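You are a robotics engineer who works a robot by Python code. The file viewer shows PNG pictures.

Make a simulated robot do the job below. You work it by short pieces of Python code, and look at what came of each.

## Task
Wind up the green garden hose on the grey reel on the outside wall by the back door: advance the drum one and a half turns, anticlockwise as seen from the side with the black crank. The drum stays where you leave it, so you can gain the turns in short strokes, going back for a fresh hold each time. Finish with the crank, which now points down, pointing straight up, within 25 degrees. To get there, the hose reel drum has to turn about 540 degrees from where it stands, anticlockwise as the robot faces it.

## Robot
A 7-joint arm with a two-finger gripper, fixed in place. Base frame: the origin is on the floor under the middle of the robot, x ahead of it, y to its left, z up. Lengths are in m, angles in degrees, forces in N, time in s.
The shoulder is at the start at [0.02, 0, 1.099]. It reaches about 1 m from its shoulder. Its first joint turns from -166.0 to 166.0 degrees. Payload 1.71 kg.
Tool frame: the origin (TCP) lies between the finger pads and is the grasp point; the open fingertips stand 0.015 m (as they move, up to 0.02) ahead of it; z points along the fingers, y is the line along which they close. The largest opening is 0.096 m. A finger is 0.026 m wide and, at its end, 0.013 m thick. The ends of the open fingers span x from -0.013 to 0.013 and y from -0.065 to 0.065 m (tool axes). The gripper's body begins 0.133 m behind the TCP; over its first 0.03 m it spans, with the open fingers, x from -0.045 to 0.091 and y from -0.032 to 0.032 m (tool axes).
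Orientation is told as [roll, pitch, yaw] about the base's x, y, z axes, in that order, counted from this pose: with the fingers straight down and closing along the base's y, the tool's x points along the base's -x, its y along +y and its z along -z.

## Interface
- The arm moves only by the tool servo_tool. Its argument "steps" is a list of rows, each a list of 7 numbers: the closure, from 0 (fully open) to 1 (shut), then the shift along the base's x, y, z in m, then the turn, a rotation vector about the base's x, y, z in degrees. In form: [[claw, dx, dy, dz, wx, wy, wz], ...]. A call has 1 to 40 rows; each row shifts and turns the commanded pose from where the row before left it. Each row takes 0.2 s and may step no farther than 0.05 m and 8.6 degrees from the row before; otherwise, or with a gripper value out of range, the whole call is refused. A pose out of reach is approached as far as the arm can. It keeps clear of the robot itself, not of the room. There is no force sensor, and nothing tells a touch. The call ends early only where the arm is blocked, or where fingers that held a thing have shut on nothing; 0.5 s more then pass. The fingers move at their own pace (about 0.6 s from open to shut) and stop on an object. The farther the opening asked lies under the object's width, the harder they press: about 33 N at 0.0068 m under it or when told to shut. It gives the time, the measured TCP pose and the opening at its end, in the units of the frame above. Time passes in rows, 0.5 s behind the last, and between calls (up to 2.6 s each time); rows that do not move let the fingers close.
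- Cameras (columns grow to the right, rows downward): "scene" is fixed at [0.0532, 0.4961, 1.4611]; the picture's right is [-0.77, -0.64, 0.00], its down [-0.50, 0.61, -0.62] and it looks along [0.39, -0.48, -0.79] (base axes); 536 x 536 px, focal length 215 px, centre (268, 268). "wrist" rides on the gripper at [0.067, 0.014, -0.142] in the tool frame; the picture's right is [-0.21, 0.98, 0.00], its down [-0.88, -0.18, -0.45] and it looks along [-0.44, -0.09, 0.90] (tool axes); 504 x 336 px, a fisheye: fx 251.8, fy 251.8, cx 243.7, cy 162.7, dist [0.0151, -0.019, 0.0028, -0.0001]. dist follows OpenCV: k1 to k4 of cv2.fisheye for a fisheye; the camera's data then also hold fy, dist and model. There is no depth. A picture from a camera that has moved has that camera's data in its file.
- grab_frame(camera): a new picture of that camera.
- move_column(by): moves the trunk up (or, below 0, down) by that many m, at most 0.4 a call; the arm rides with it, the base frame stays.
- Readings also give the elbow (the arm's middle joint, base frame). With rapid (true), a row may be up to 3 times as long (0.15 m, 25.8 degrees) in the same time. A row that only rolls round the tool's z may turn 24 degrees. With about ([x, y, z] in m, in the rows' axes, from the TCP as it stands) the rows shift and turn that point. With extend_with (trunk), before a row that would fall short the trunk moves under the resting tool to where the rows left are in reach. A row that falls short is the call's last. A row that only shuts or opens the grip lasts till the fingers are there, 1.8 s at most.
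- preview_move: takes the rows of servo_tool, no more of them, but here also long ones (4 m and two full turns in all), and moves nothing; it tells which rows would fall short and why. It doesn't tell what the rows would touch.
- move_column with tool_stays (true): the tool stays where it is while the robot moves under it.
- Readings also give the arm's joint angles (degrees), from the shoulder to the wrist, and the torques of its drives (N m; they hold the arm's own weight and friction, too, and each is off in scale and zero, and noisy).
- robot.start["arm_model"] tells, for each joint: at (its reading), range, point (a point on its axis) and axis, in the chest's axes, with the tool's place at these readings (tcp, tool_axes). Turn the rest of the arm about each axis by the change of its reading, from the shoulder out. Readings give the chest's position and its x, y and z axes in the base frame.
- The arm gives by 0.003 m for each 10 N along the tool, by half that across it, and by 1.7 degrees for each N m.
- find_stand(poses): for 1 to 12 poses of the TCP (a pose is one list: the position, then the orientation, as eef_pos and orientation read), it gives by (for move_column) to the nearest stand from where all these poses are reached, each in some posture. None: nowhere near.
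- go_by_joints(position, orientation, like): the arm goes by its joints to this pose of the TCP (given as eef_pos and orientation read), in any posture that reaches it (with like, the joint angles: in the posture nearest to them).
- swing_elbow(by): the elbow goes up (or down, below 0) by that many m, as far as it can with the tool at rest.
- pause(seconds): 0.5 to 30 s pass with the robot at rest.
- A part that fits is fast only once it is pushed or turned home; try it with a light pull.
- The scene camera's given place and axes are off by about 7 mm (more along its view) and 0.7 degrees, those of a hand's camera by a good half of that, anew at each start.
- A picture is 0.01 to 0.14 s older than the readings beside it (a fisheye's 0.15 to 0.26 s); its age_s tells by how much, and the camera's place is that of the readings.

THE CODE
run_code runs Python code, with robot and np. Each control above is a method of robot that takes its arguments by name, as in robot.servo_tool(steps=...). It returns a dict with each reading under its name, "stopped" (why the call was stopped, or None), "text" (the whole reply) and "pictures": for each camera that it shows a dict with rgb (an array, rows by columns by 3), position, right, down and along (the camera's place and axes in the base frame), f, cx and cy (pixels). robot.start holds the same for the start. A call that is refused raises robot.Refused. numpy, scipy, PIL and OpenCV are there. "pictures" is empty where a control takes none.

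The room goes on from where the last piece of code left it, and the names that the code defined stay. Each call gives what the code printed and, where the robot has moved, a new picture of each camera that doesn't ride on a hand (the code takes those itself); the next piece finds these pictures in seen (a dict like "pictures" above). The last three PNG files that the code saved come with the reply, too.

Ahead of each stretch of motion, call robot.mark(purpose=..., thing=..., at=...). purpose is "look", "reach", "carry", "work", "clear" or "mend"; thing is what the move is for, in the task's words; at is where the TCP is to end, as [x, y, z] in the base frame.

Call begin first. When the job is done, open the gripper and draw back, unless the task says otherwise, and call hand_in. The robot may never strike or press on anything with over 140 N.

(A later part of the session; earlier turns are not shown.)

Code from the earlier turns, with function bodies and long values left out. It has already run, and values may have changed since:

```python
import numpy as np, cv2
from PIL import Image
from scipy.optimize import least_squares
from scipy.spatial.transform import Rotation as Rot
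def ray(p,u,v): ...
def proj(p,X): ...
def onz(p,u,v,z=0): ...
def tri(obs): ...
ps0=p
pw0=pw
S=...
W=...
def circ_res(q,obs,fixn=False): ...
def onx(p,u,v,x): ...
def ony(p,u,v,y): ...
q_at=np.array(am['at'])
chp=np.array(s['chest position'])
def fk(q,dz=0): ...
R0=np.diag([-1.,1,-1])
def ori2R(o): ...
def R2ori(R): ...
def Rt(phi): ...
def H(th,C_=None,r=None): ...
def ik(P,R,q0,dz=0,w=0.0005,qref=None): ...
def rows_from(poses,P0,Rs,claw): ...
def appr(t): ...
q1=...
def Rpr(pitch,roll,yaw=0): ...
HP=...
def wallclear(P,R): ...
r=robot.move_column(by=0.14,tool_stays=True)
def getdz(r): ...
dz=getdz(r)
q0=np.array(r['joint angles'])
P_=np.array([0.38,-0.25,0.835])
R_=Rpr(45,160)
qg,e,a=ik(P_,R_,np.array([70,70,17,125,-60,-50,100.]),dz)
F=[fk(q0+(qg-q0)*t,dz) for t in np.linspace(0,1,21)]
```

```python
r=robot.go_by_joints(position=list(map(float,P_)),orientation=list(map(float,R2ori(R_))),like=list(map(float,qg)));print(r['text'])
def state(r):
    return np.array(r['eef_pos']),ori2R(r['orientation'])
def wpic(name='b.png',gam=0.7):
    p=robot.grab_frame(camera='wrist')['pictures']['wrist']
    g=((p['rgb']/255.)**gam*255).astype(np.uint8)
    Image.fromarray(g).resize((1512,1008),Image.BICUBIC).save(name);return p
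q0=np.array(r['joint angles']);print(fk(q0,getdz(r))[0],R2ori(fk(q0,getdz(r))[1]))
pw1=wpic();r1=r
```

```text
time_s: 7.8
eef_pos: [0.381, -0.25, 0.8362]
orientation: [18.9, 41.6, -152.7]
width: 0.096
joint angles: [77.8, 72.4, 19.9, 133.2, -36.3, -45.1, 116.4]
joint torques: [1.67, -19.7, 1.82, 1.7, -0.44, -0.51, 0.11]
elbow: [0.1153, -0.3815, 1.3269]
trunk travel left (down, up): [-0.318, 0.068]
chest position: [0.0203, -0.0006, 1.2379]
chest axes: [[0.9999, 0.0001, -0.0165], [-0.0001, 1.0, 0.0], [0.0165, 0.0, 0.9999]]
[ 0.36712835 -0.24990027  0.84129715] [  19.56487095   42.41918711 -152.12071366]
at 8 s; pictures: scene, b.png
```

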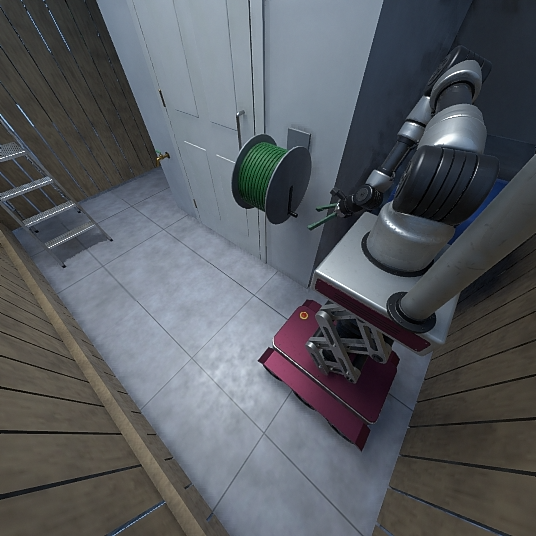

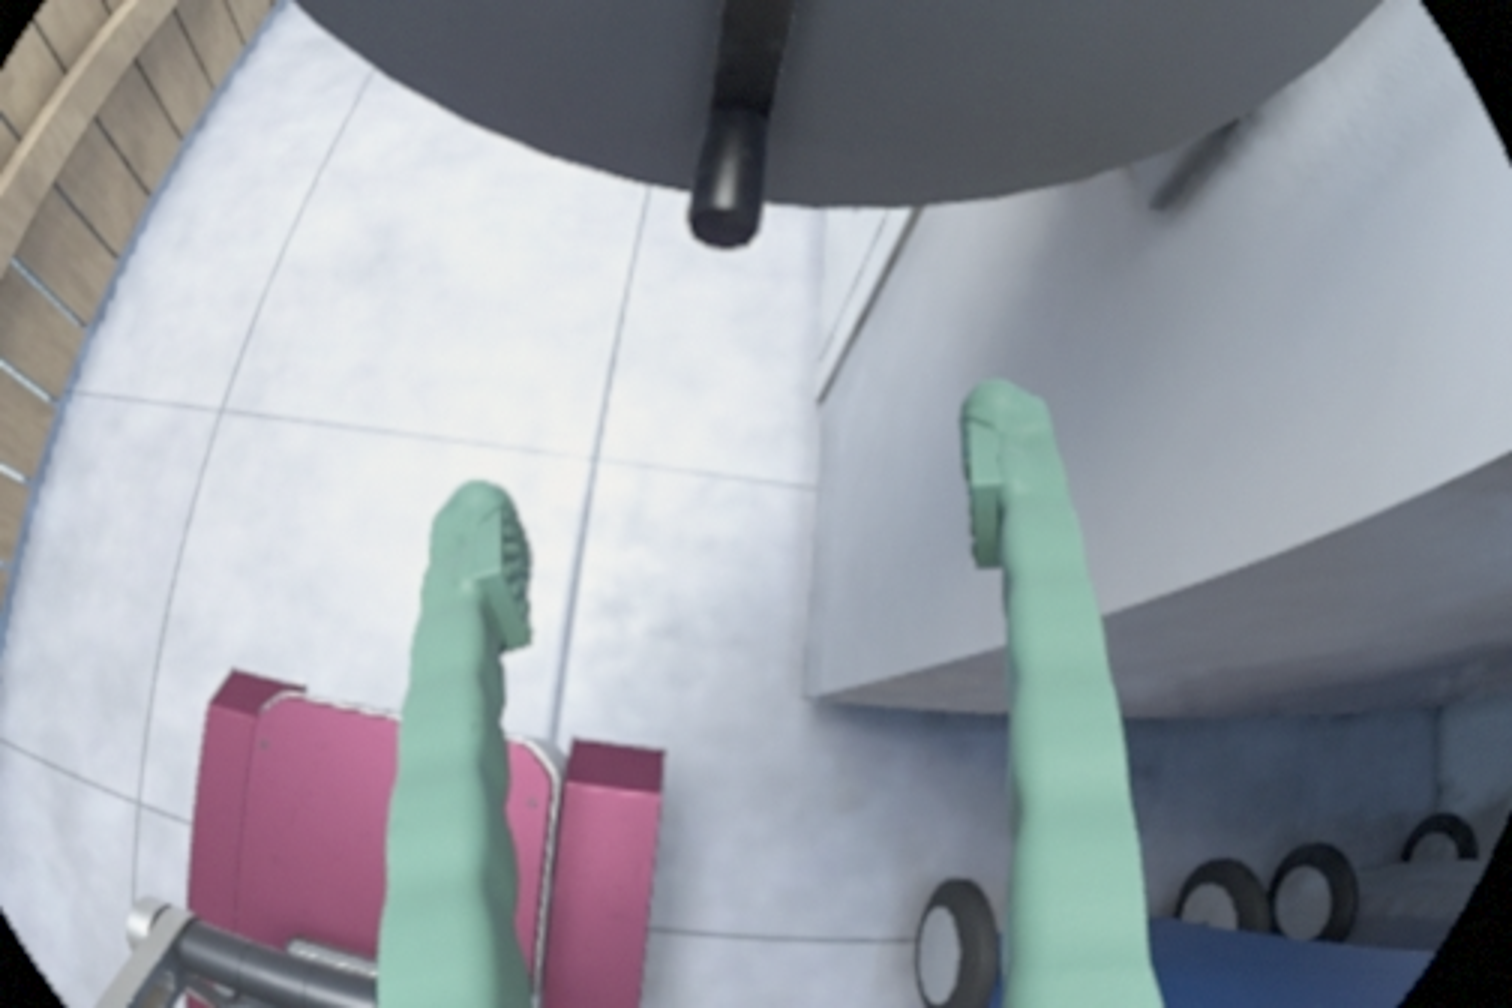

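```python
tipS=np.array((500,911))/12+[255,140]
print(tri([(pw1,724/3,225/3),(ps0,*tipS)]))
W1=np.array([(295,0),(372,66),(450,113),(550,156),(650,183),(770,202),(870,207),(980,201),(1080,182),(1270,97),(1330,54),(1385,0)])/3
rr=least_squares(circ_res,[0.53,-0.238,0.935,0.17,0,0],args=([(ps0,S),(pw0,W),(pw1,W1)],True));print(rr.x.round(4),rr.fun.round(1))
rr=least_squares(circ_res,[0.53,-0.238,0.935,0.17,0,0],args=([(pw0,W),(pw1,W1)],True));print(rr.x.round(4),rr.fun.round(1))
print('corner',onz(pw1,810/3,697/3),'tile',onz(pw1,597/3,460/3),onz(pw1,222/3,411/3))
P0,Rc=state(r)
def interp(P0,Ra,P1,Rb,n):
    w=Rot.from_matrix(Rb@Ra.T).as_rotvec()
    return [(P0+(P1-P0)*t,Rot.from_rotvec(w*t).as_matrix()@Ra) for t in np.linspace(0,1,n+1)[1:]]
Ppre=np.array([0.435,-0.238,0.80])
poses=interp(P0,Rc,Ppre,Rt(-180),7)+[(H(t),Rt(t-180)) for t in range(0,301,15)]
print(robot.preview_move(steps=rows_from(poses,P0,Rc,0))['text'])
```

```text
(array([ 0.48019163, -0.24158005,  0.79549917]), [array([ 0.4, -1.7]), array([0.2, 0.3])])
[ 0.5222 -0.2413  0.9316  0.1721  0.      0.    ] [ 2.9  3.5  3.6  2.5  1.6  0.8  0.8  0.9  0.6  0.2 -0.6 -2.  -2.1 -1.7 -1.6 -1.7 -1.1 -0.6  0.3  1.2 -0.7  2.1  3.3  4.6  4.6  5.2  4.6  4.9  4.4
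  3.7  2.8  2.1  1.6  0.2 -1.1 -2.4 -0.5 -1.6 -1.8 -1.7 -1.1 -1.  -1.5 -2.5 -3.1 -2.8 -3.4 -4. ]
[ 0.5147 -0.2429  0.9372  0.1679  0.      0.    ] [-1.9  0.7  2.   3.6  3.9  4.8  4.4  4.9  4.6  4.   3.3  2.8  2.4  0.9 -0.5 -2.1 -1.1 -2.4 -2.7 -2.7 -1.9 -1.6 -1.8 -2.4 -2.5 -0.7 -0.7 -0.5]
corner [ 0.38907392 -0.43784338  0.        ] tile [ 0.67729995 -0.11647813  0.        ] [0.68022034 0.50003764 0.        ]
every row is in reach
at 8 s; pictures: scene
```

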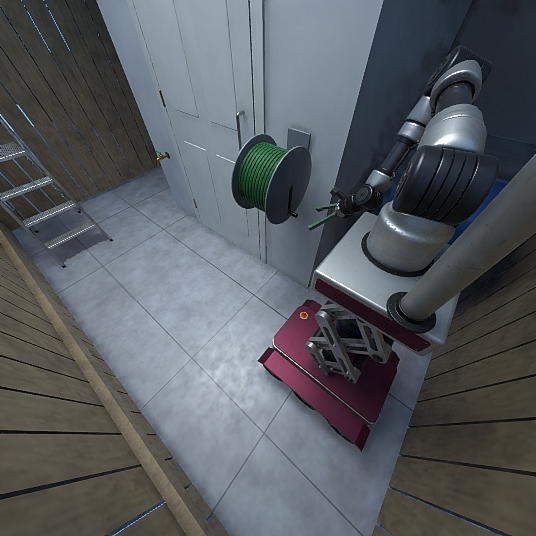

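```python
Ppre=np.array([0.44,-0.241,0.798])
rows=rows_from(interp(P0,Rc,Ppre,Rt(-180),7),P0,Rc,0)
r=robot.servo_tool(steps=rows);print(r['text']);r2=r
pw2=wpic()
```

```text
time_s: 9.8
eef_pos: [0.4388, -0.24, 0.7963]
orientation: [-93.8, 89.6, 86.2]
width: 0.096
joint angles: [95.0, 110.0, 26.8, 103.3, -88.6, -62.0, 147.9]
joint torques: [1.13, -18.41, 4.44, 4.03, -0.44, -0.84, 0.1]
elbow: [0.0057, -0.3686, 1.0666]
joints allow a turn about the tool's z of: [20.0, -320.0]
trunk travel left (down, up): [-0.318, 0.068]
chest position: [0.0202, -0.0005, 1.2378]
chest axes: [[0.9999, 0.0001, -0.0165], [-0.0001, 1.0, 0.0], [0.0165, 0.0, 0.9999]]
at 10 s; pictures: scene, b.png
```

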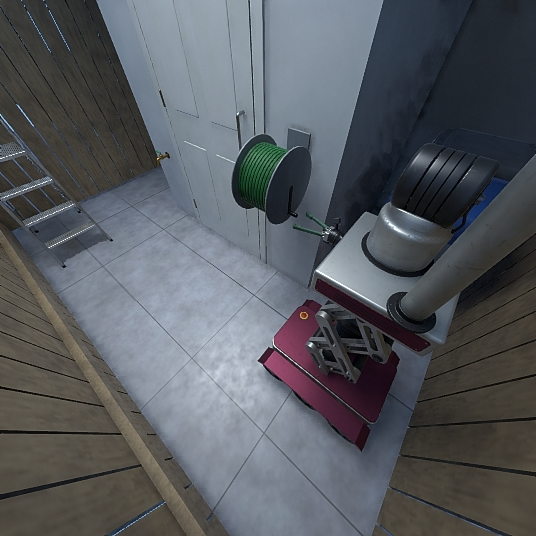

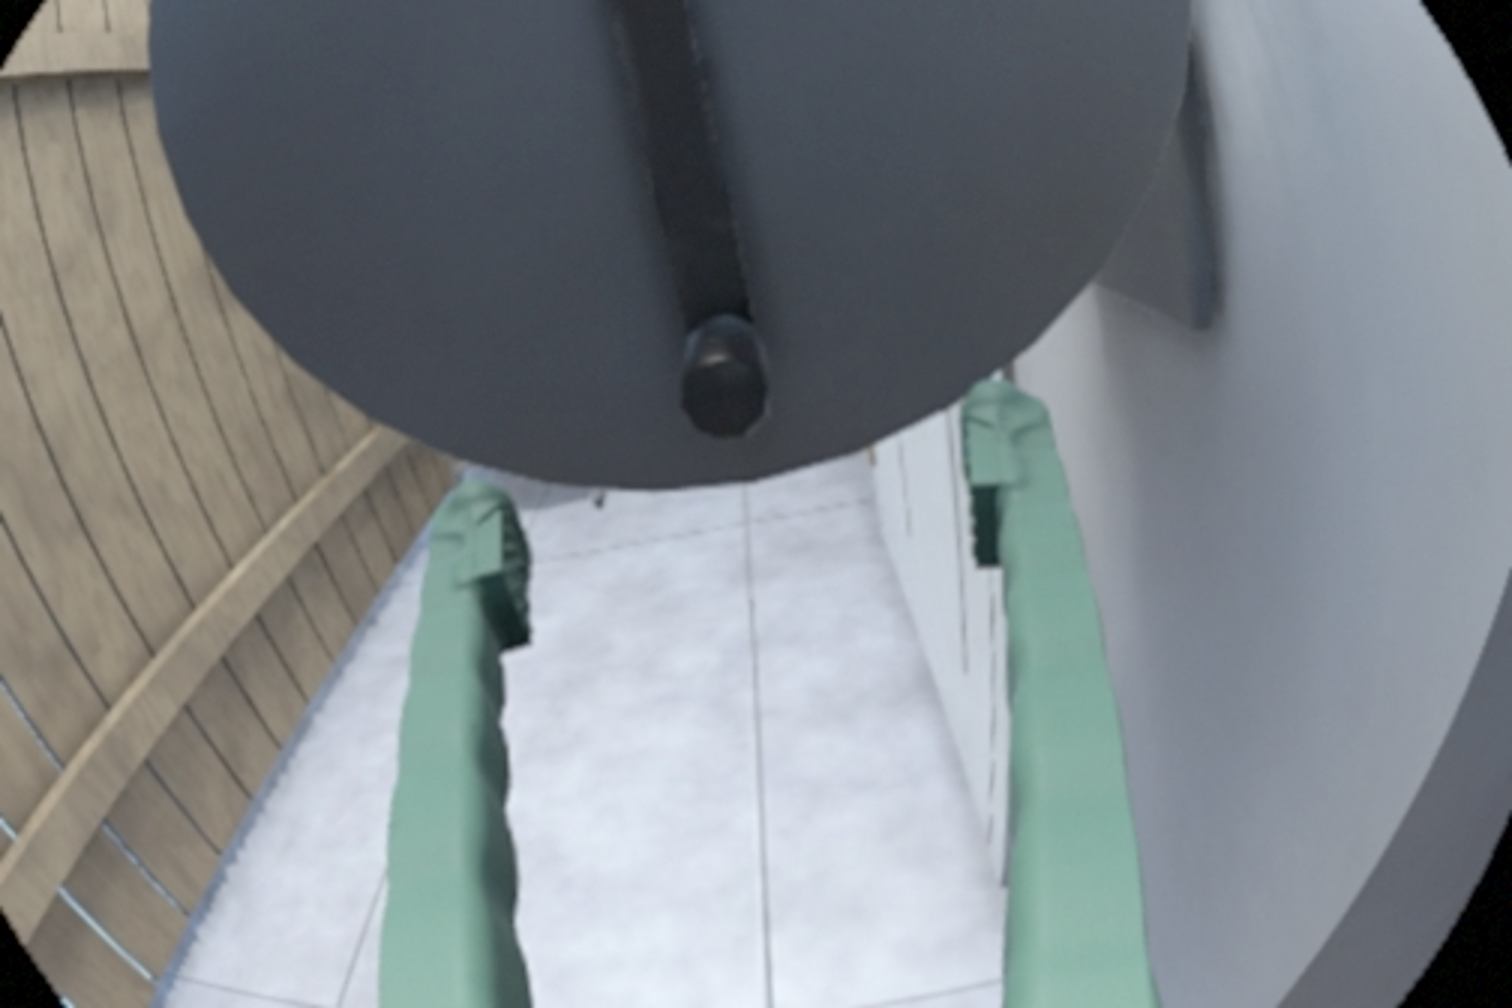

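```python
from scipy.ndimage import map_coordinates, gaussian_filter
W2=np.array([(150,30),(155,120),(183,207),(232,290),(295,360),(370,417),(440,452),(560,483),(650,490),(750,480),(850,451),(930,416),(1040,337),(1090,280),(1190,20)])/3
def refine(p,Pts,cen,hw=3):
    g=gaussian_filter(p['rgb'].astype(float).mean(2),0.5);out=[]
    el=cv2.fitEllipse(Pts.astype(np.float32));c=np.array(el[0]);a=np.radians(el[2]);Rm=np.array([[np.cos(a),-np.sin(a)],[np.sin(a),np.cos(a)]]);M=Rm@np.diag(1/np.array(el[1])**2)@Rm.T
    for q in Pts:
        n=M@(q-c);n/=np.linalg.norm(n);t=np.linspace(-hw,hw,61);X=q+t[:,None]*n-0.5
        v=map_coordinates(g,[X[:,1],X[:,0]],order=3,mode='nearest');d=np.gradient(v);out.append(q+n*t[np.argmax(d)])
    return np.array(out)
Wr,W1r,W2r=refine(pw0,W,0),refine(pw1,W1,0),refine(pw2,W2,0)
print(np.linalg.norm(Wr-W,axis=1).round(1),np.linalg.norm(W1r-W1,axis=1).round(1),np.linalg.norm(W2r-W2,axis=1).round(1))
def adj(p,e):
    A=np.stack([p['right'],p['down'],p['along']],1);q=dict(p)
    q['position']=p['position']+A@e[:3];B=A@Rot.from_rotvec(e[3:6]).as_matrix()
    q['right'],q['down'],q['along']=B.T;return q
pics=[ps0,pw0,pw1,pw2]
outl=[(0,S),(1,Wr),(2,W1r),(3,W2r)]
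floor=[[(0,309,287),(1,242,92.5),(2,810/3,697/3)],[(0,255,296),(1,313.5,137),(2,199,460/3)],[(0,192.5,359),(1,415.5,120.5),(2,74,137)],[(0,164,229),(3,249,174)],[(0,263.5,432.5),(2,140/3,803/3)]]
tips=[(0,*tipS),(2,724/3,226/3),(3,724/3,398/3)]
P2,R2=state(r2)
def ba(x):
    ew,es=x[:6],x[6:12];q=x[12:18];tip=x[18:21];fl=x[21:31].reshape(5,2);ft=x[31:33];pe=x[33:].reshape(-1,6)
    cams=[adj(ps0,es)]+[adj(p,ew+pe[i]) for i,p in enumerate(pics[1:])]
    res=[ew[:3]/0.003,ew[3:]/np.radians(.35),es[:3]/0.006,es[3:]/np.radians(.6),(pe[:,:3]/0.0006).ravel(),(pe[:,3:]/np.radians(.1)).ravel(),q[4:]/0.01]
    res.append(circ_res(q,[(cams[i],P) for i,P in outl])/0.5)
    for F,X in zip(floor,fl):
        for i,u,v in F: res.append((proj(cams[i],[X[0],X[1],0])[0]-[u,v])/0.8)
    for i,u,v in tips: res.append((proj(cams[i],tip)[0]-[u,v])/0.6)
    for sg,uv in ((-1,(478/3,490/3)),(1,(997/3,389/3))):
        res.append((proj(adj(pw2,ew),P2+R2@[0,sg*ft[0],ft[1]])[0]-uv)/np.array([1.5,4]))
    res.append([(ft[1]-0.013)/0.002])
    return np.concatenate(res)
x0=np.r_[np.zeros(12),0.525,-0.24,0.935,0.17,0,0,0.48,-0.241,0.797,.4,-.44,.68,-.11,.68,.5,1.9,-.11,.08,.5,.056,.013,np.zeros(18)]
b=least_squares(ba,x0,x_scale=0.01);x=b.x;sd=np.sqrt(np.diag(np.linalg.inv(b.jac.T@b.jac)))
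print('ew',x[:3].round(4),np.degrees(x[3:6]).round(2),'es',x[6:9].round(4),np.degrees(x[9:12]).round(2))
print('flange',x[12:18].round(4),sd[12:18].round(4));print('tip',x[18:21].round(4),sd[18:21].round(4),x[21:33].round(3));print(b.cost*2,len(b.fun),b.fun.round(1))
ew=x[:6];es=x[6:12]
c1=adj(pw1,ew);c2=adj(pw2,ew)
print('grip base',ony(c1,740/3,104/3,x[19]),onz(c1,740/3,104/3,x[20]+0.01),'dia',np.linalg.norm(onx(c2,682/3,398/3,x[18])-onx(c2,766/3,398/3,x[18])))
Image.fromarray(((pw1['rgb']/255.)**.5*255).astype(np.uint8)).crop((200,0,290,100)).resize((900,1000),Image.BICUBIC).save('a.png')
Image.fromarray(((pw2['rgb']/255.)**.5*255).astype(np.uint8)).crop((200,80,290,170)).resize((900,900),Image.BICUBIC).save('b.png')
```

```text
[0.3 0.4 0.5 0.6 0.1 0.5 0.  0.4 0.4 0.  0.5 0.  0.4 0.1 0.4 0.7] [1.  0.3 0.3 0.2 0.7 0.7 0.2 0.3 0.1 0.6 0.1 0.9] [0.7 0.3 0.2 0.7 0.9 0.8 0.  0.3 0.5 1.  1.3 0.3 0.3 0.4 0.3]
ew [-0.0017 -0.0033  0.0063] [ 0.37  0.27 -0.15] es [ 0.0076 -0.0017 -0.0001] [ 0.15 -0.    0.22]
flange [ 0.521  -0.2399  0.9295  0.1689 -0.0043  0.0026] [0.0011 0.001  0.001  0.0007 0.0044 0.0041]
tip [ 0.4713 -0.2402  0.8072] [0.0014 0.0007 0.0012] [ 0.4   -0.439  0.686 -0.123  0.688  0.493  1.913 -0.119  0.08   0.493  0.06   0.016]
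60.841873888986626 132 [-0.6 -1.1  2.1  1.   0.8 -0.4  1.3 -0.3 -0.   0.2 -0.   0.4 -0.2 -0.6 -0.1  0.  -0.2  0.2 -0.3 -0.4  0.3  0.7  0.  -0.1 -0.3  0.2  0.1  0.3 -0.2
 -0.2 -0.4  0.3  0.5 -0.4  0.6  0.2 -0.4 -1.2 -0.7 -0.1  0.5  0.7  0.8 -0.5 -0.5  0.1 -0.1 -0.9 -0.4 -0.2  0.5  0.6 -1.8  1.6 -0.2  0.4  0.4  0.5
  0.3  0.4 -0.3 -0.3 -0.1 -0.5 -0.1  0.2  0.8  0.3 -0.4  0.2 -0.  -0.6  0.   0.5  1.   0.4 -0.8 -0.6 -0.5  0.6  0.2  0.3 -0.  -0.  -0.5 -1.2  0.3
  0.9  0.3 -0.4 -0.1  0.5 -0.6  0.1 -0.4 -1.6  1.7 -1.5  0.1 -0.3  0.   0.3 -1.   1.7  0.2  0.8  0.6 -0.1 -1.   0.6 -0.5 -0.1  0.1  0.1  0.3 -0.
 -0.3  0.5  0.3  0.1 -0.5 -0.   0.1 -0.1  0.   0.1 -0.   0.4  2.1  0.3  2.4  1.4]
grip base [ 0.59736099 -0.24020086  0.74136631] [ 0.51324126 -0.23951241  0.81718247] dia 0.01972126675213521
at 10 s; pictures: a.png, b.png
```

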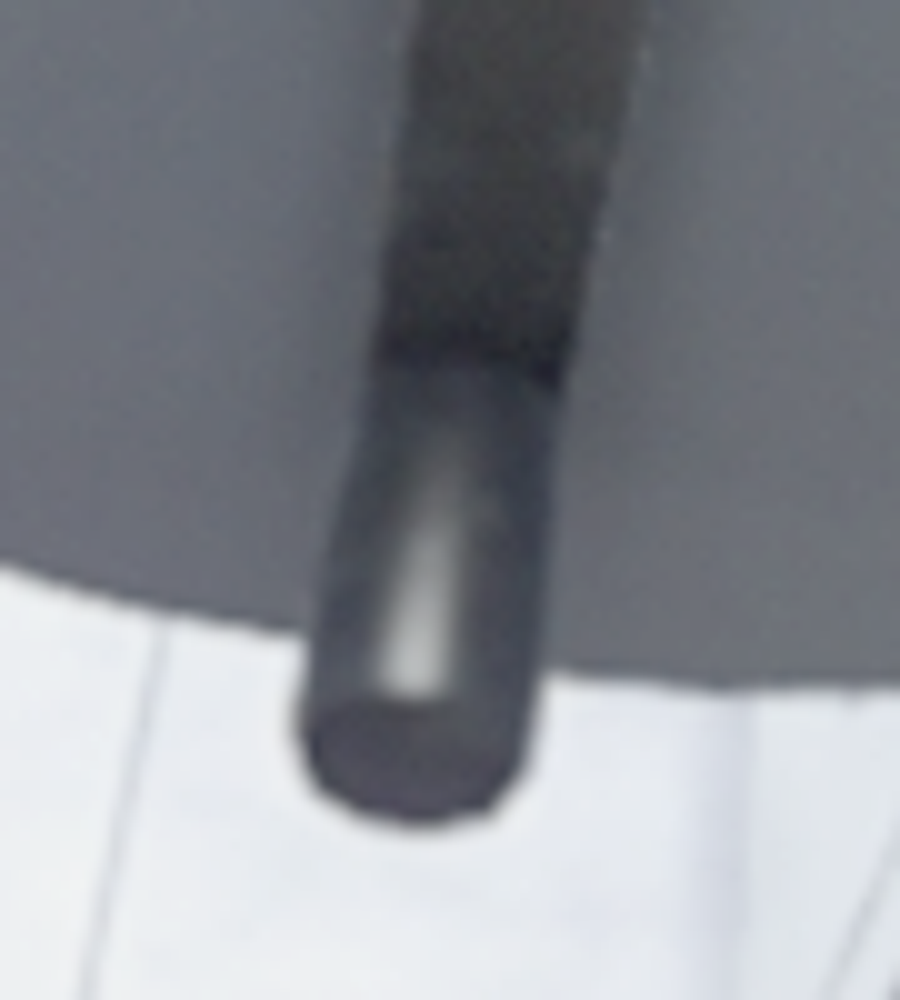

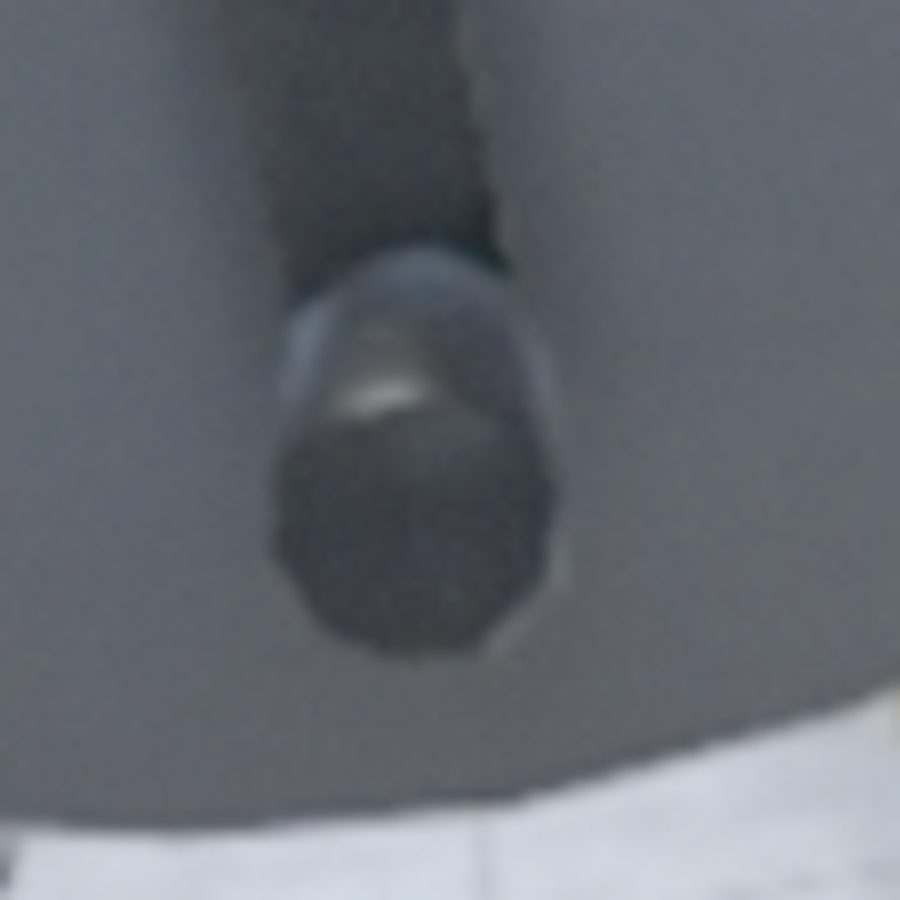

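```python
Pc=P_+(Ppre-P0);Rcm=Rt(-180)@Rc.T@R_
print(Pc,Rot.from_matrix(Rcm@Rt(-180).T).as_rotvec(degrees=True),Rot.from_matrix(R2@Rt(-180).T).as_rotvec(degrees=True))
C=np.array([0.486,-0.240,0.9295]);rc=0.1225
def go(poses,claw):
    global Pc,Rcm
    rows=rows_from(poses,Pc,Rcm,claw)
    r=robot.servo_tool(steps=rows);Pc,Rcm=poses[-1];print(r['text']);print('stopped',r['stopped'])
    P,R=state(r);print('err',(P-Pc).round(4),Rot.from_matrix(R@Rcm.T).as_rotvec(degrees=True).round(2));return r
G=H(0)
poses=[(np.array([0.455,G[1],G[2]-0.003]),Rt(-180)),(np.array([0.472,G[1],G[2]]),Rt(-180)),(np.array([0.482,G[1],G[2]]),Rt(-180)),(G,Rt(-180)),(G,Rt(-180))]
r=go(poses,[0.15,0.3,0.45,0.55,1]);r3=r
pw3=wpic()
poses=[(H(t),Rt(t-180)) for t in np.linspace(0,270,34)[1:]]
print(robot.preview_move(steps=rows_from(poses,Pc,Rcm,1))['text'])
print(proj(adj(pw3,ew),x[18:21])*3)
```

```text
[ 0.439  -0.241   0.7968] [ 0.0583659  -0.02351281 -0.02402148] [ 0.39912059 -0.02650956  0.        ]
time_s: 12.0
eef_pos: [0.4861, -0.2396, 0.8069]
orientation: [-130.9, 89.9, 49.1]
width: 0.0207
joint angles: [90.7, 110.1, 31.8, 101.9, -84.0, -59.5, 146.6]
joint torques: [0.84, -19.11, 5.69, 3.35, -0.59, -1.12, 0.29]
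elbow: [0.034, -0.3671, 1.07]
joints allow a turn about the tool's z of: [20.0, -350.0]
trunk travel left (down, up): [-0.318, 0.068]
chest position: [0.0202, -0.0006, 1.2377]
chest axes: [[0.9999, 0.0001, -0.0165], [-0.0001, 1.0, 0.0], [0.0165, 0.0, 0.9999]]
stopped None
err [ 0.0001  0.0004 -0.0001] [ 0.08 -0.07 -0.  ]
every row is in reach
[[738.42747214 538.20261077]]
at 12 s; pictures: scene, b.png
```

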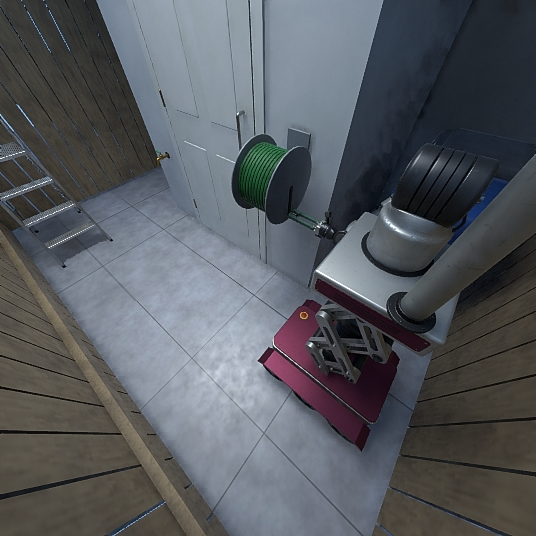

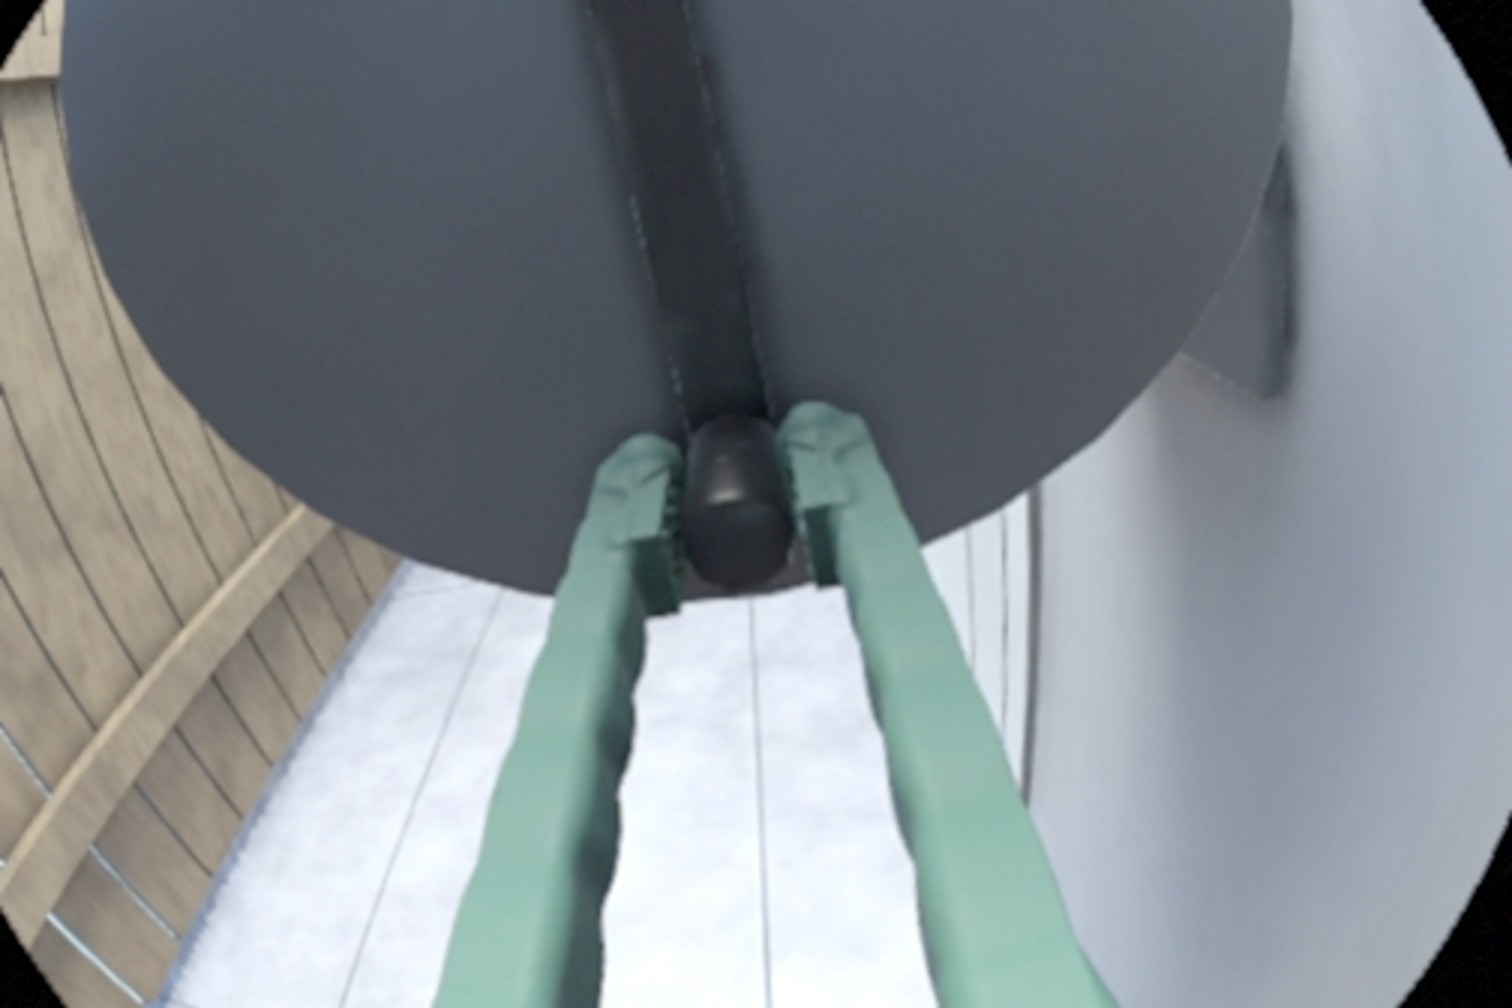

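```python
robot.mark(purpose='work',thing='black crank of the hose reel',at=list(map(float,H(270))))
r=go([(H(t),Rt(t-180)) for t in np.r_[3,np.linspace(9,120,15)]],1);r4=r
pw4=wpic()
```

```text
time_s: 15.6
eef_pos: [0.4864, -0.3469, 0.9925]
orientation: [89.6, -30.4, -90.2]
width: 0.0207
joint angles: [91.6, 80.1, 34.2, 115.4, -75.2, -59.7, 40.4]
joint torques: [-0.81, -20.69, 6.47, 2.28, -0.97, -0.84, 0.2]
elbow: [0.0338, -0.4007, 1.2785]
joints allow a turn about the tool's z of: [150.0, -240.0]
trunk travel left (down, up): [-0.318, 0.068]
chest position: [0.02, -0.0009, 1.2384]
chest axes: [[0.9999, 0.0001, -0.0163], [-0.0001, 1.0, 0.0003], [0.0163, -0.0003, 0.9999]]
stopped None
err [ 0.0004 -0.0008  0.0018] [-0.4   0.35 -0.4 ]
at 16 s; pictures: scene, b.png
```

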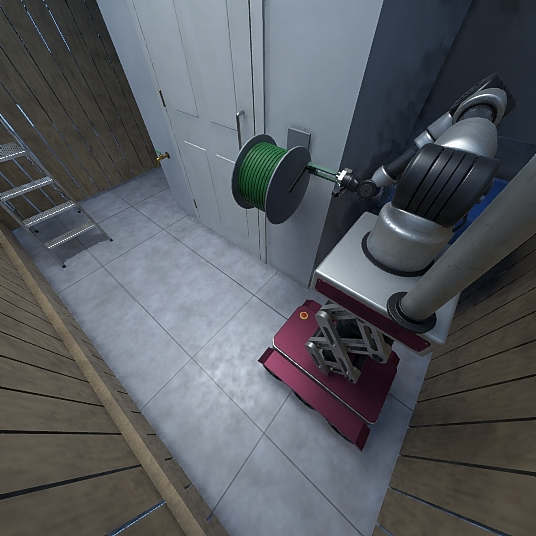

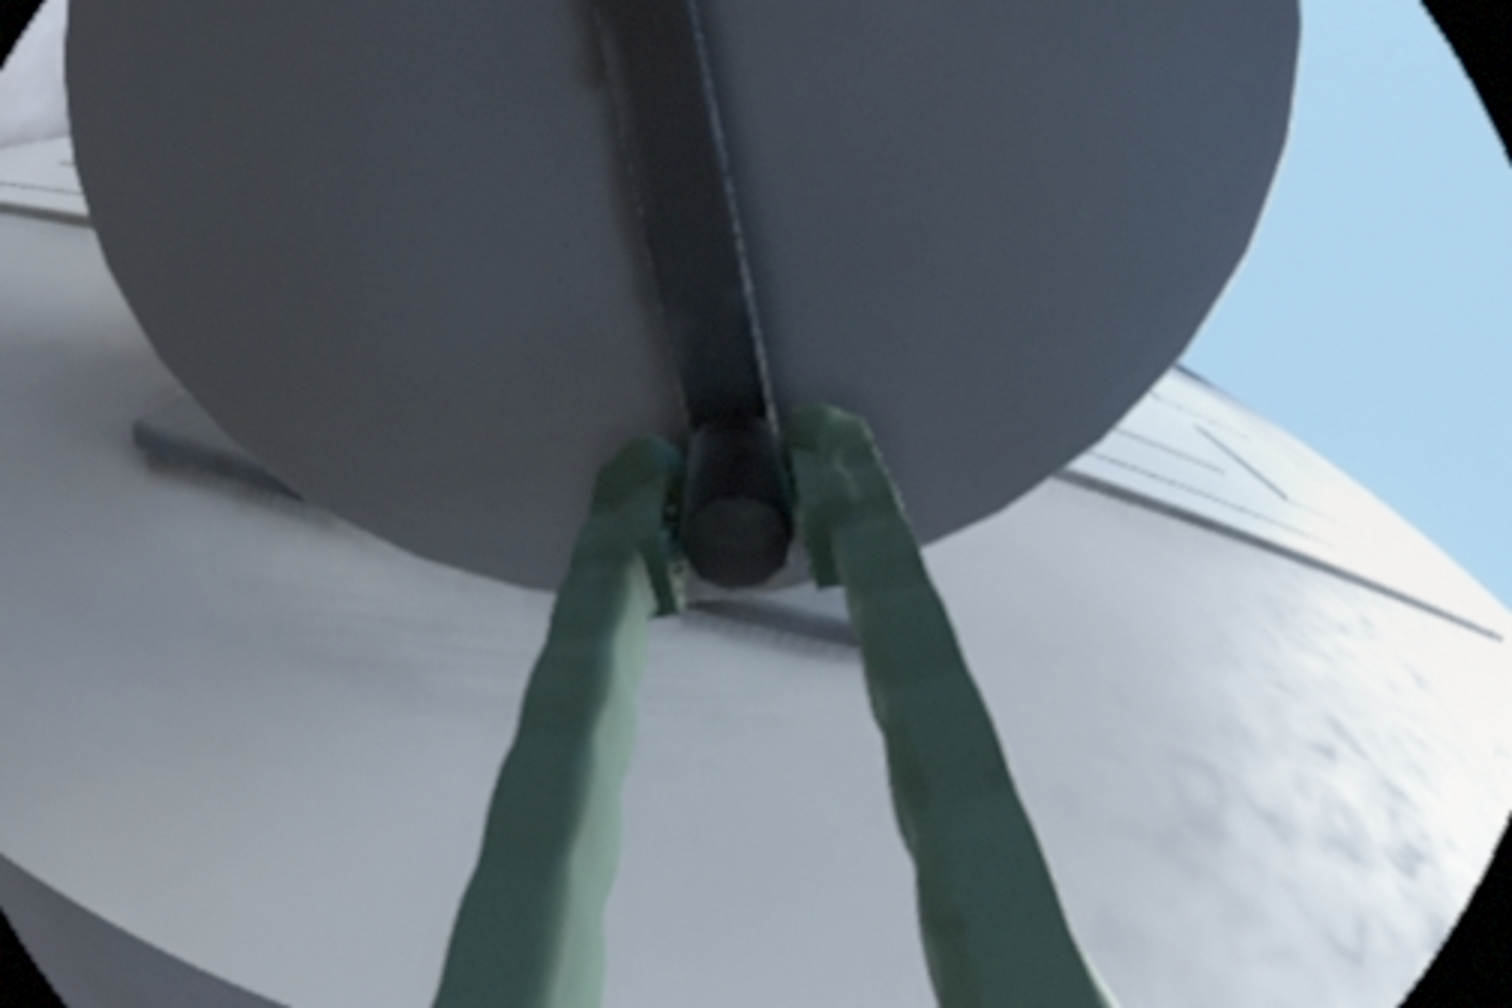

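```python
C=np.array([0.486,-0.2402,0.9308]);rc=0.1238
allp=[(H(t),Rt(t-180)) for t in np.arange(135,271,15)]+[(H(270),Rt(90-k)) for k in np.arange(40,241,40)]+[(H(t),Rt(t-420)) for t in np.arange(285,541,15)]+[(H(540)-[0.07,0,0],Rt(120))]
print(len(allp))
pv=robot.preview_move(steps=rows_from(allp,Pc,Rcm,1))['text'];print(pv)
if pv.startswith('every'):
    r=go([(H(t),Rt(t-180)) for t in np.r_[124,np.linspace(131,266,18),270]],1);r5=r
    pw5=wpic()
```

```text
35
every row is in reach
time_s: 20.0
eef_pos: [0.4857, -0.1155, 0.9311]
orientation: [-90.3, 0.1, 89.9]
width: 0.0207
joint angles: [55.5, 90.6, 17.3, 131.6, -54.3, -102.4, -134.1]
joint torques: [1.16, -19.36, 1.69, 2.34, 0.08, -0.84, 0.08]
elbow: [0.2573, -0.3256, 1.1955]
joints allow a turn about the tool's z of: [330.0, -50.0]
trunk travel left (down, up): [-0.318, 0.068]
chest position: [0.0189, 0.0003, 1.2377]
chest axes: [[0.9999, 0.0001, -0.0162], [-0.0001, 1.0, -0.0001], [0.0162, 0.0001, 0.9999]]
stopped None
err [-0.0003  0.0009  0.0003] [-0.1 -0.3 -0.1]
at 20 s; pictures: scene, b.png
```

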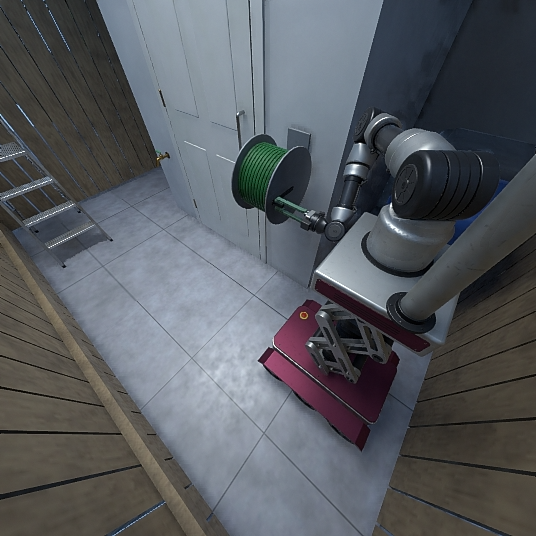

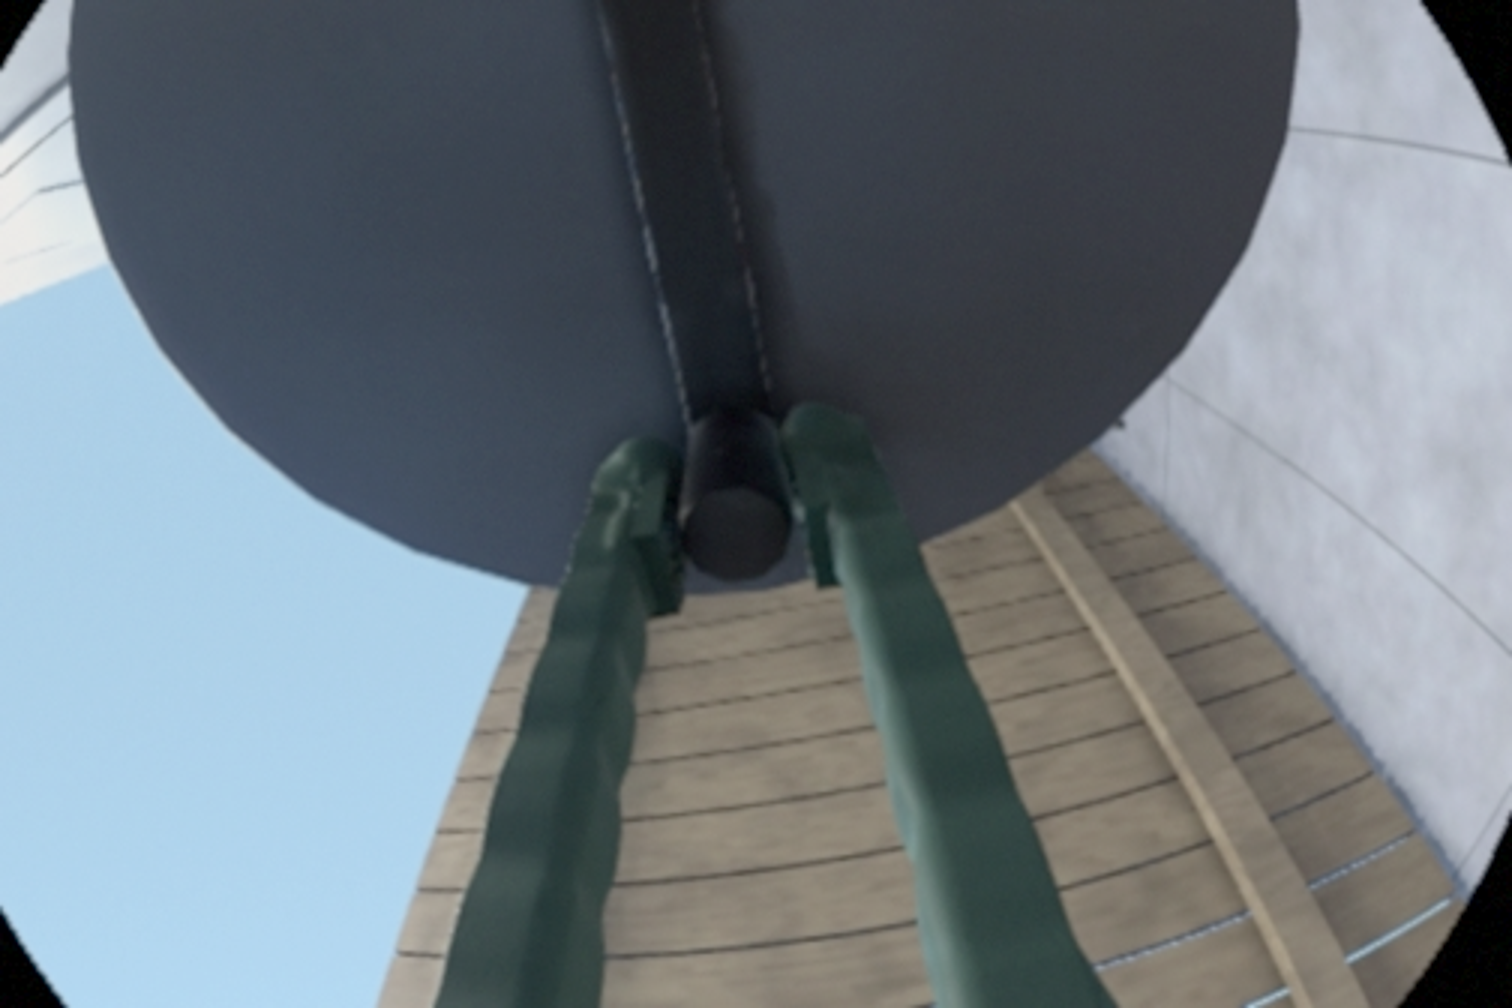

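```python
robot.mark(purpose='reach',thing='black crank of the hose reel',at=list(map(float,H(270))))
ks=np.cumsum([0,13]+[23.5]*9+[15.5,0]);print(ks)
poses=[(H(270),Rt(90-k)) for k in ks]
r=go(poses,[0.45]*12+[1]);r6=r
pw6=wpic()
poses2=[(H(t),Rt(t-420)) for t in np.r_[274,np.linspace(281,536,32),540]]
print(robot.preview_move(steps=rows_from(poses2+[(H(540)-[0.08,0,0],Rt(120))],Pc,Rcm,1))['text'])
```

```text
[  0.   13.   36.5  60.   83.5 107.  130.5 154.  177.5 201.  224.5 240.  240. ]
time_s: 24.0
eef_pos: [0.4878, -0.1179, 0.93]
orientation: [89.9, 59.9, -90.2]
width: 0.022
joint angles: [86.4, 105.9, 36.1, 131.6, -63.2, -67.7, 85.9]
joint torques: [-0.14, -15.11, 4.94, 6.91, -1.56, -0.06, -0.02]
elbow: [0.0664, -0.3749, 1.0954]
joints allow a turn about the tool's z of: [90.0, -290.0]
trunk travel left (down, up): [-0.318, 0.068]
chest position: [0.0193, -0.0001, 1.2372]
chest axes: [[0.9999, 0.0, -0.0166], [0.0, 1.0, 0.0003], [0.0166, -0.0003, 0.9999]]
stopped None
err [ 0.0018 -0.0015 -0.0008] [-0.1   0.05 -0.11]
every row is in reach
at 24 s; pictures: scene, b.png
```

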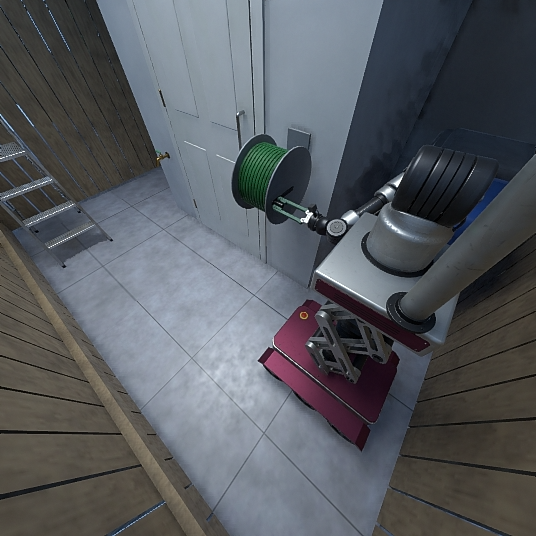

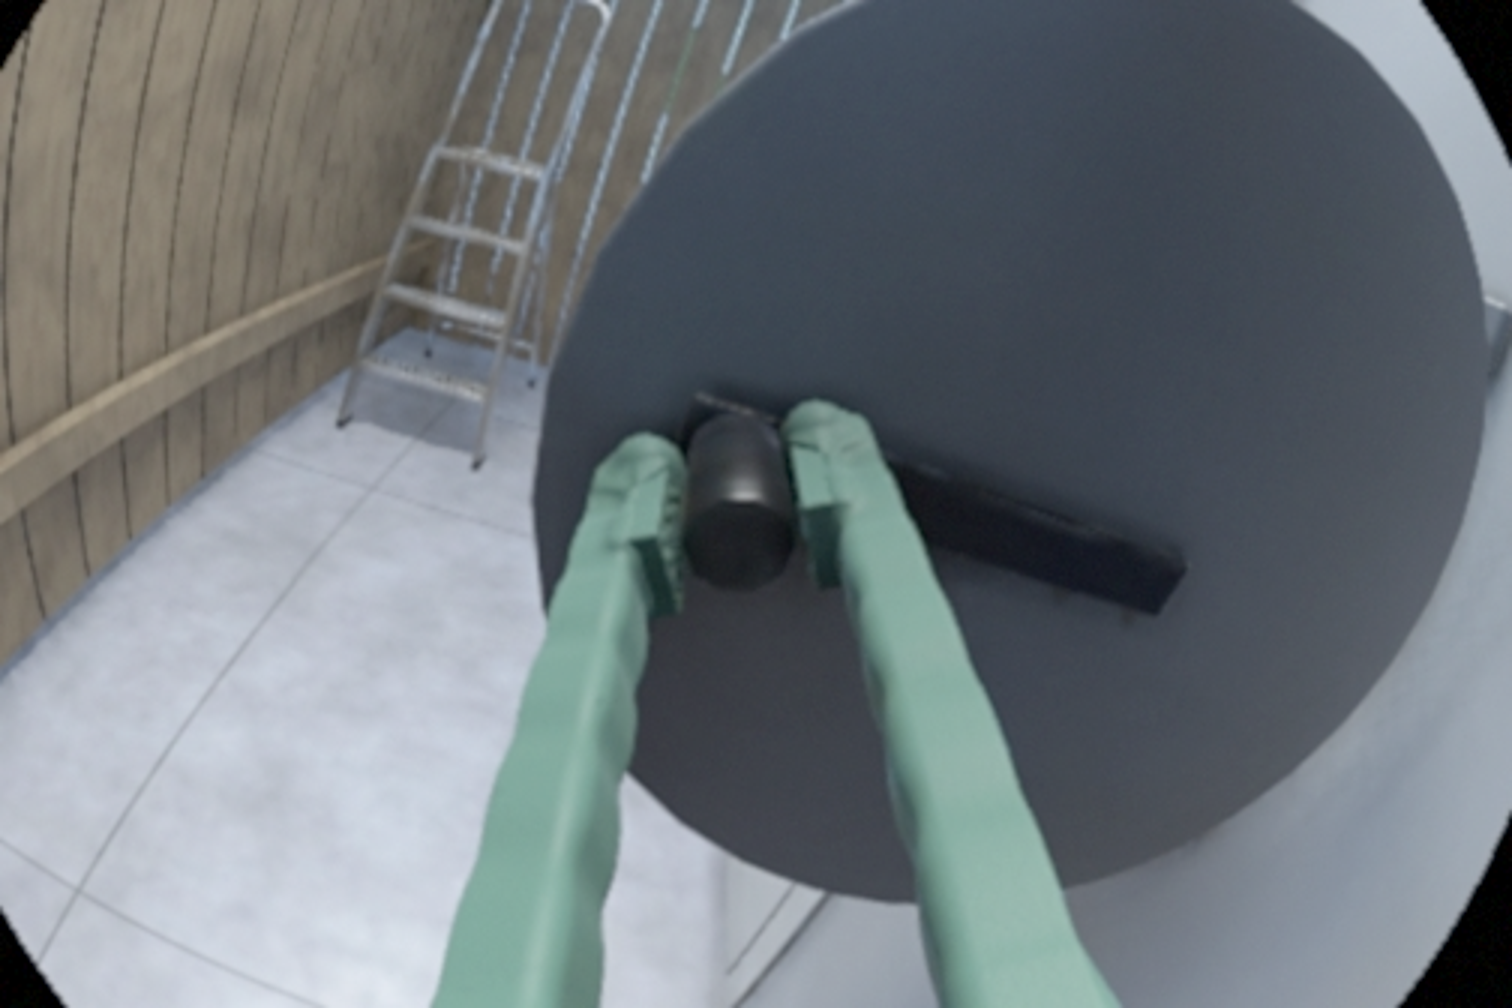

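```python
pn=seen['scene']
Image.fromarray(((pn['rgb']/255.)**.7*255).astype(np.uint8)).crop((290,150,430,290)).resize((1120,1120),Image.BICUBIC).save('a.png')
cs=adj(ps0,es)
for z in (0.97,1.0,1.03): print(z,onz(cs,365,212,z).round(3),onz(cs,314,273,z).round(3),'before',onz(cs,352.5,245.5,z-0.139).round(3),onz(cs,306,302.5,z-0.139).round(3))
T=Rot.from_rotvec([0,np.radians(0.95),0]).as_matrix()
for rr_ in (r3,r4,r5,r6):
    P,R,pts=fk(np.array(rr_['joint angles']),getdz(rr_));pts=pts@T.T
    print((T@P).round(3),rr_['eef_pos'],pts[4].round(3),pts[5].round(3))
    L=pts[4]+np.linspace(0,1,50)[:,None]*(pts[5]-pts[4])
    print('gap axis-plate',np.linalg.norm(L-np.clip(L,[-.14,-.162,.94],[.172,.162,1.0]),axis=1).min())
```

```text
0.97 [ 0.185 -0.236  0.97 ] [0.181 0.122 0.97 ] before [ 0.172 -0.201  0.831] [0.174 0.14  0.831]
1.0 [ 0.177 -0.192  1.   ] [0.173 0.145 1.   ] before [ 0.166 -0.168  0.861] [0.168 0.157 0.861]
1.03 [ 0.168 -0.147  1.03 ] [0.165 0.167 1.03 ] before [ 0.16  -0.135  0.891] [0.162 0.173 0.891]
[ 0.486 -0.241  0.807] [0.4861, -0.2396, 0.8069] [ 0.112 -0.349  0.971] [ 0.229 -0.241  0.806]
gap axis-plate 0.13989969556667128
[ 0.486 -0.347  0.991] [0.4864, -0.3469, 0.9925] [ 0.114 -0.409  1.18 ] [ 0.229 -0.345  0.992]
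gap axis-plate 0.19191723802153324
[ 0.486 -0.116  0.931] [0.4857, -0.1155, 0.9311] [ 0.277 -0.271  1.092] [ 0.229 -0.115  0.93 ]
gap axis-plate 0.05766522309268872
[ 0.487 -0.119  0.931] [0.4878, -0.1179, 0.93] [ 0.142 -0.308  1.024] [ 0.23  -0.118  0.931]
gap axis-plate 0.033983423600832056
at 24 s; pictures: a.png
```

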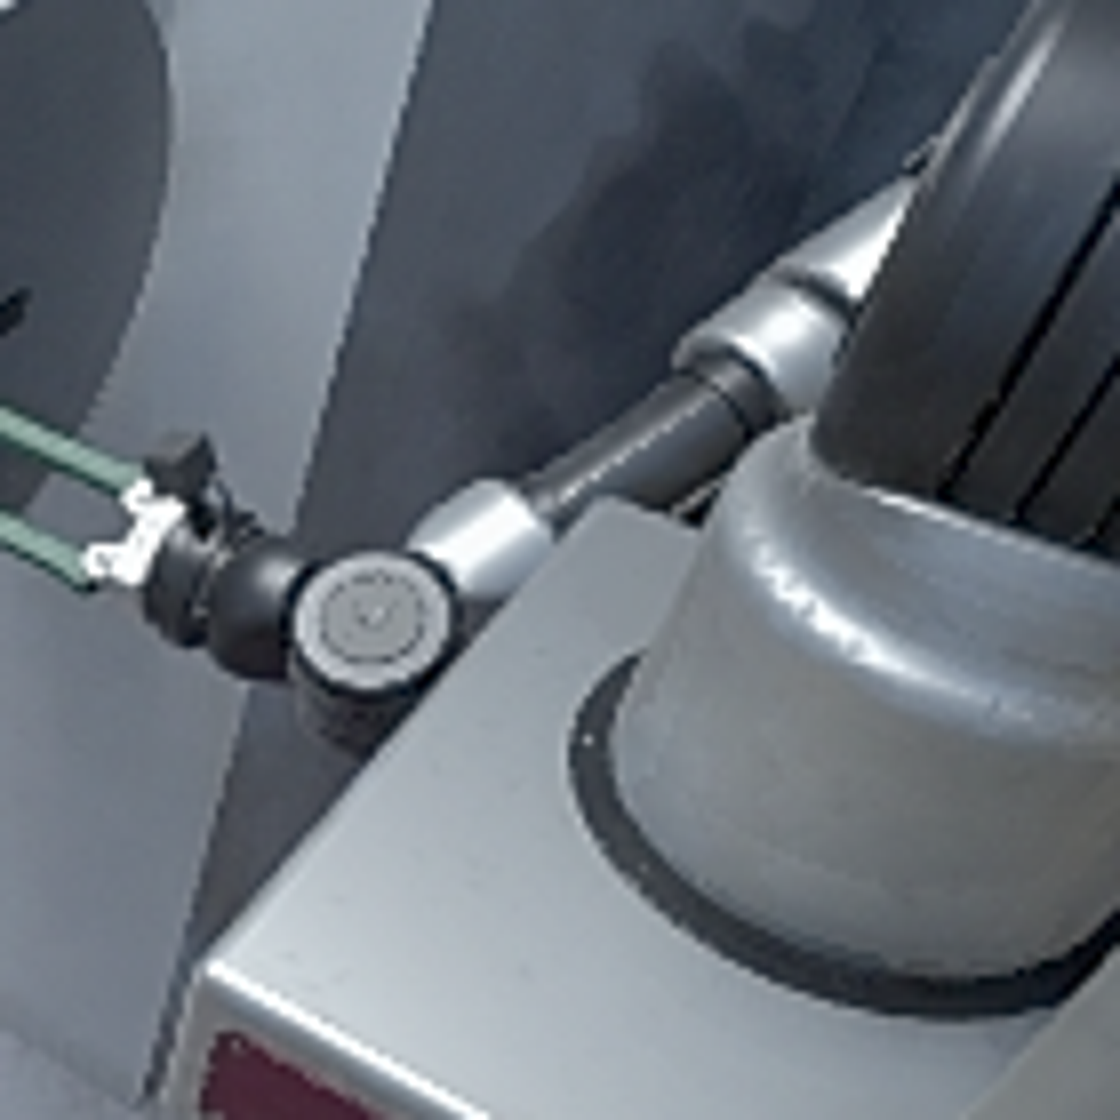

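```python
C=np.array([0.4865,-0.2403,0.9308]);rc=0.1228
robot.mark(purpose='work',thing='black crank of the hose reel',at=list(map(float,H(540))))
poses2=[(H(t),Rt(t-420)) for t in np.r_[274,np.linspace(281,536,32),540]]
r=go(poses2,1);r7=r
pw7=wpic()
print(robot.preview_move(steps=[[0.,-0.09,0,0,0,0,0]])['text'])
```

```text
time_s: 31.2
eef_pos: [0.4863, -0.2404, 1.0523]
orientation: [-89.5, 30.2, 89.7]
width: 0.022
joint angles: [52.7, 62.3, 1.7, 135.9, -52.7, -100.6, -135.6]
joint torques: [-0.62, -24.49, 1.79, -0.23, -1.37, -2.64, 0.24]
elbow: [0.2497, -0.298, 1.3888]
joints allow a turn about the tool's z of: [360.0, -50.0]
trunk travel left (down, up): [-0.318, 0.068]
chest position: [0.0214, -0.0001, 1.2379]
chest axes: [[0.9999, 0.0, -0.0168], [0.0, 1.0, 0.0003], [0.0168, -0.0003, 0.9999]]
stopped None
err [-0.0002 -0.0001 -0.0013] [-0.2   0.43 -0.55]
every row is in reach
at 31 s; pictures: scene, b.png
```

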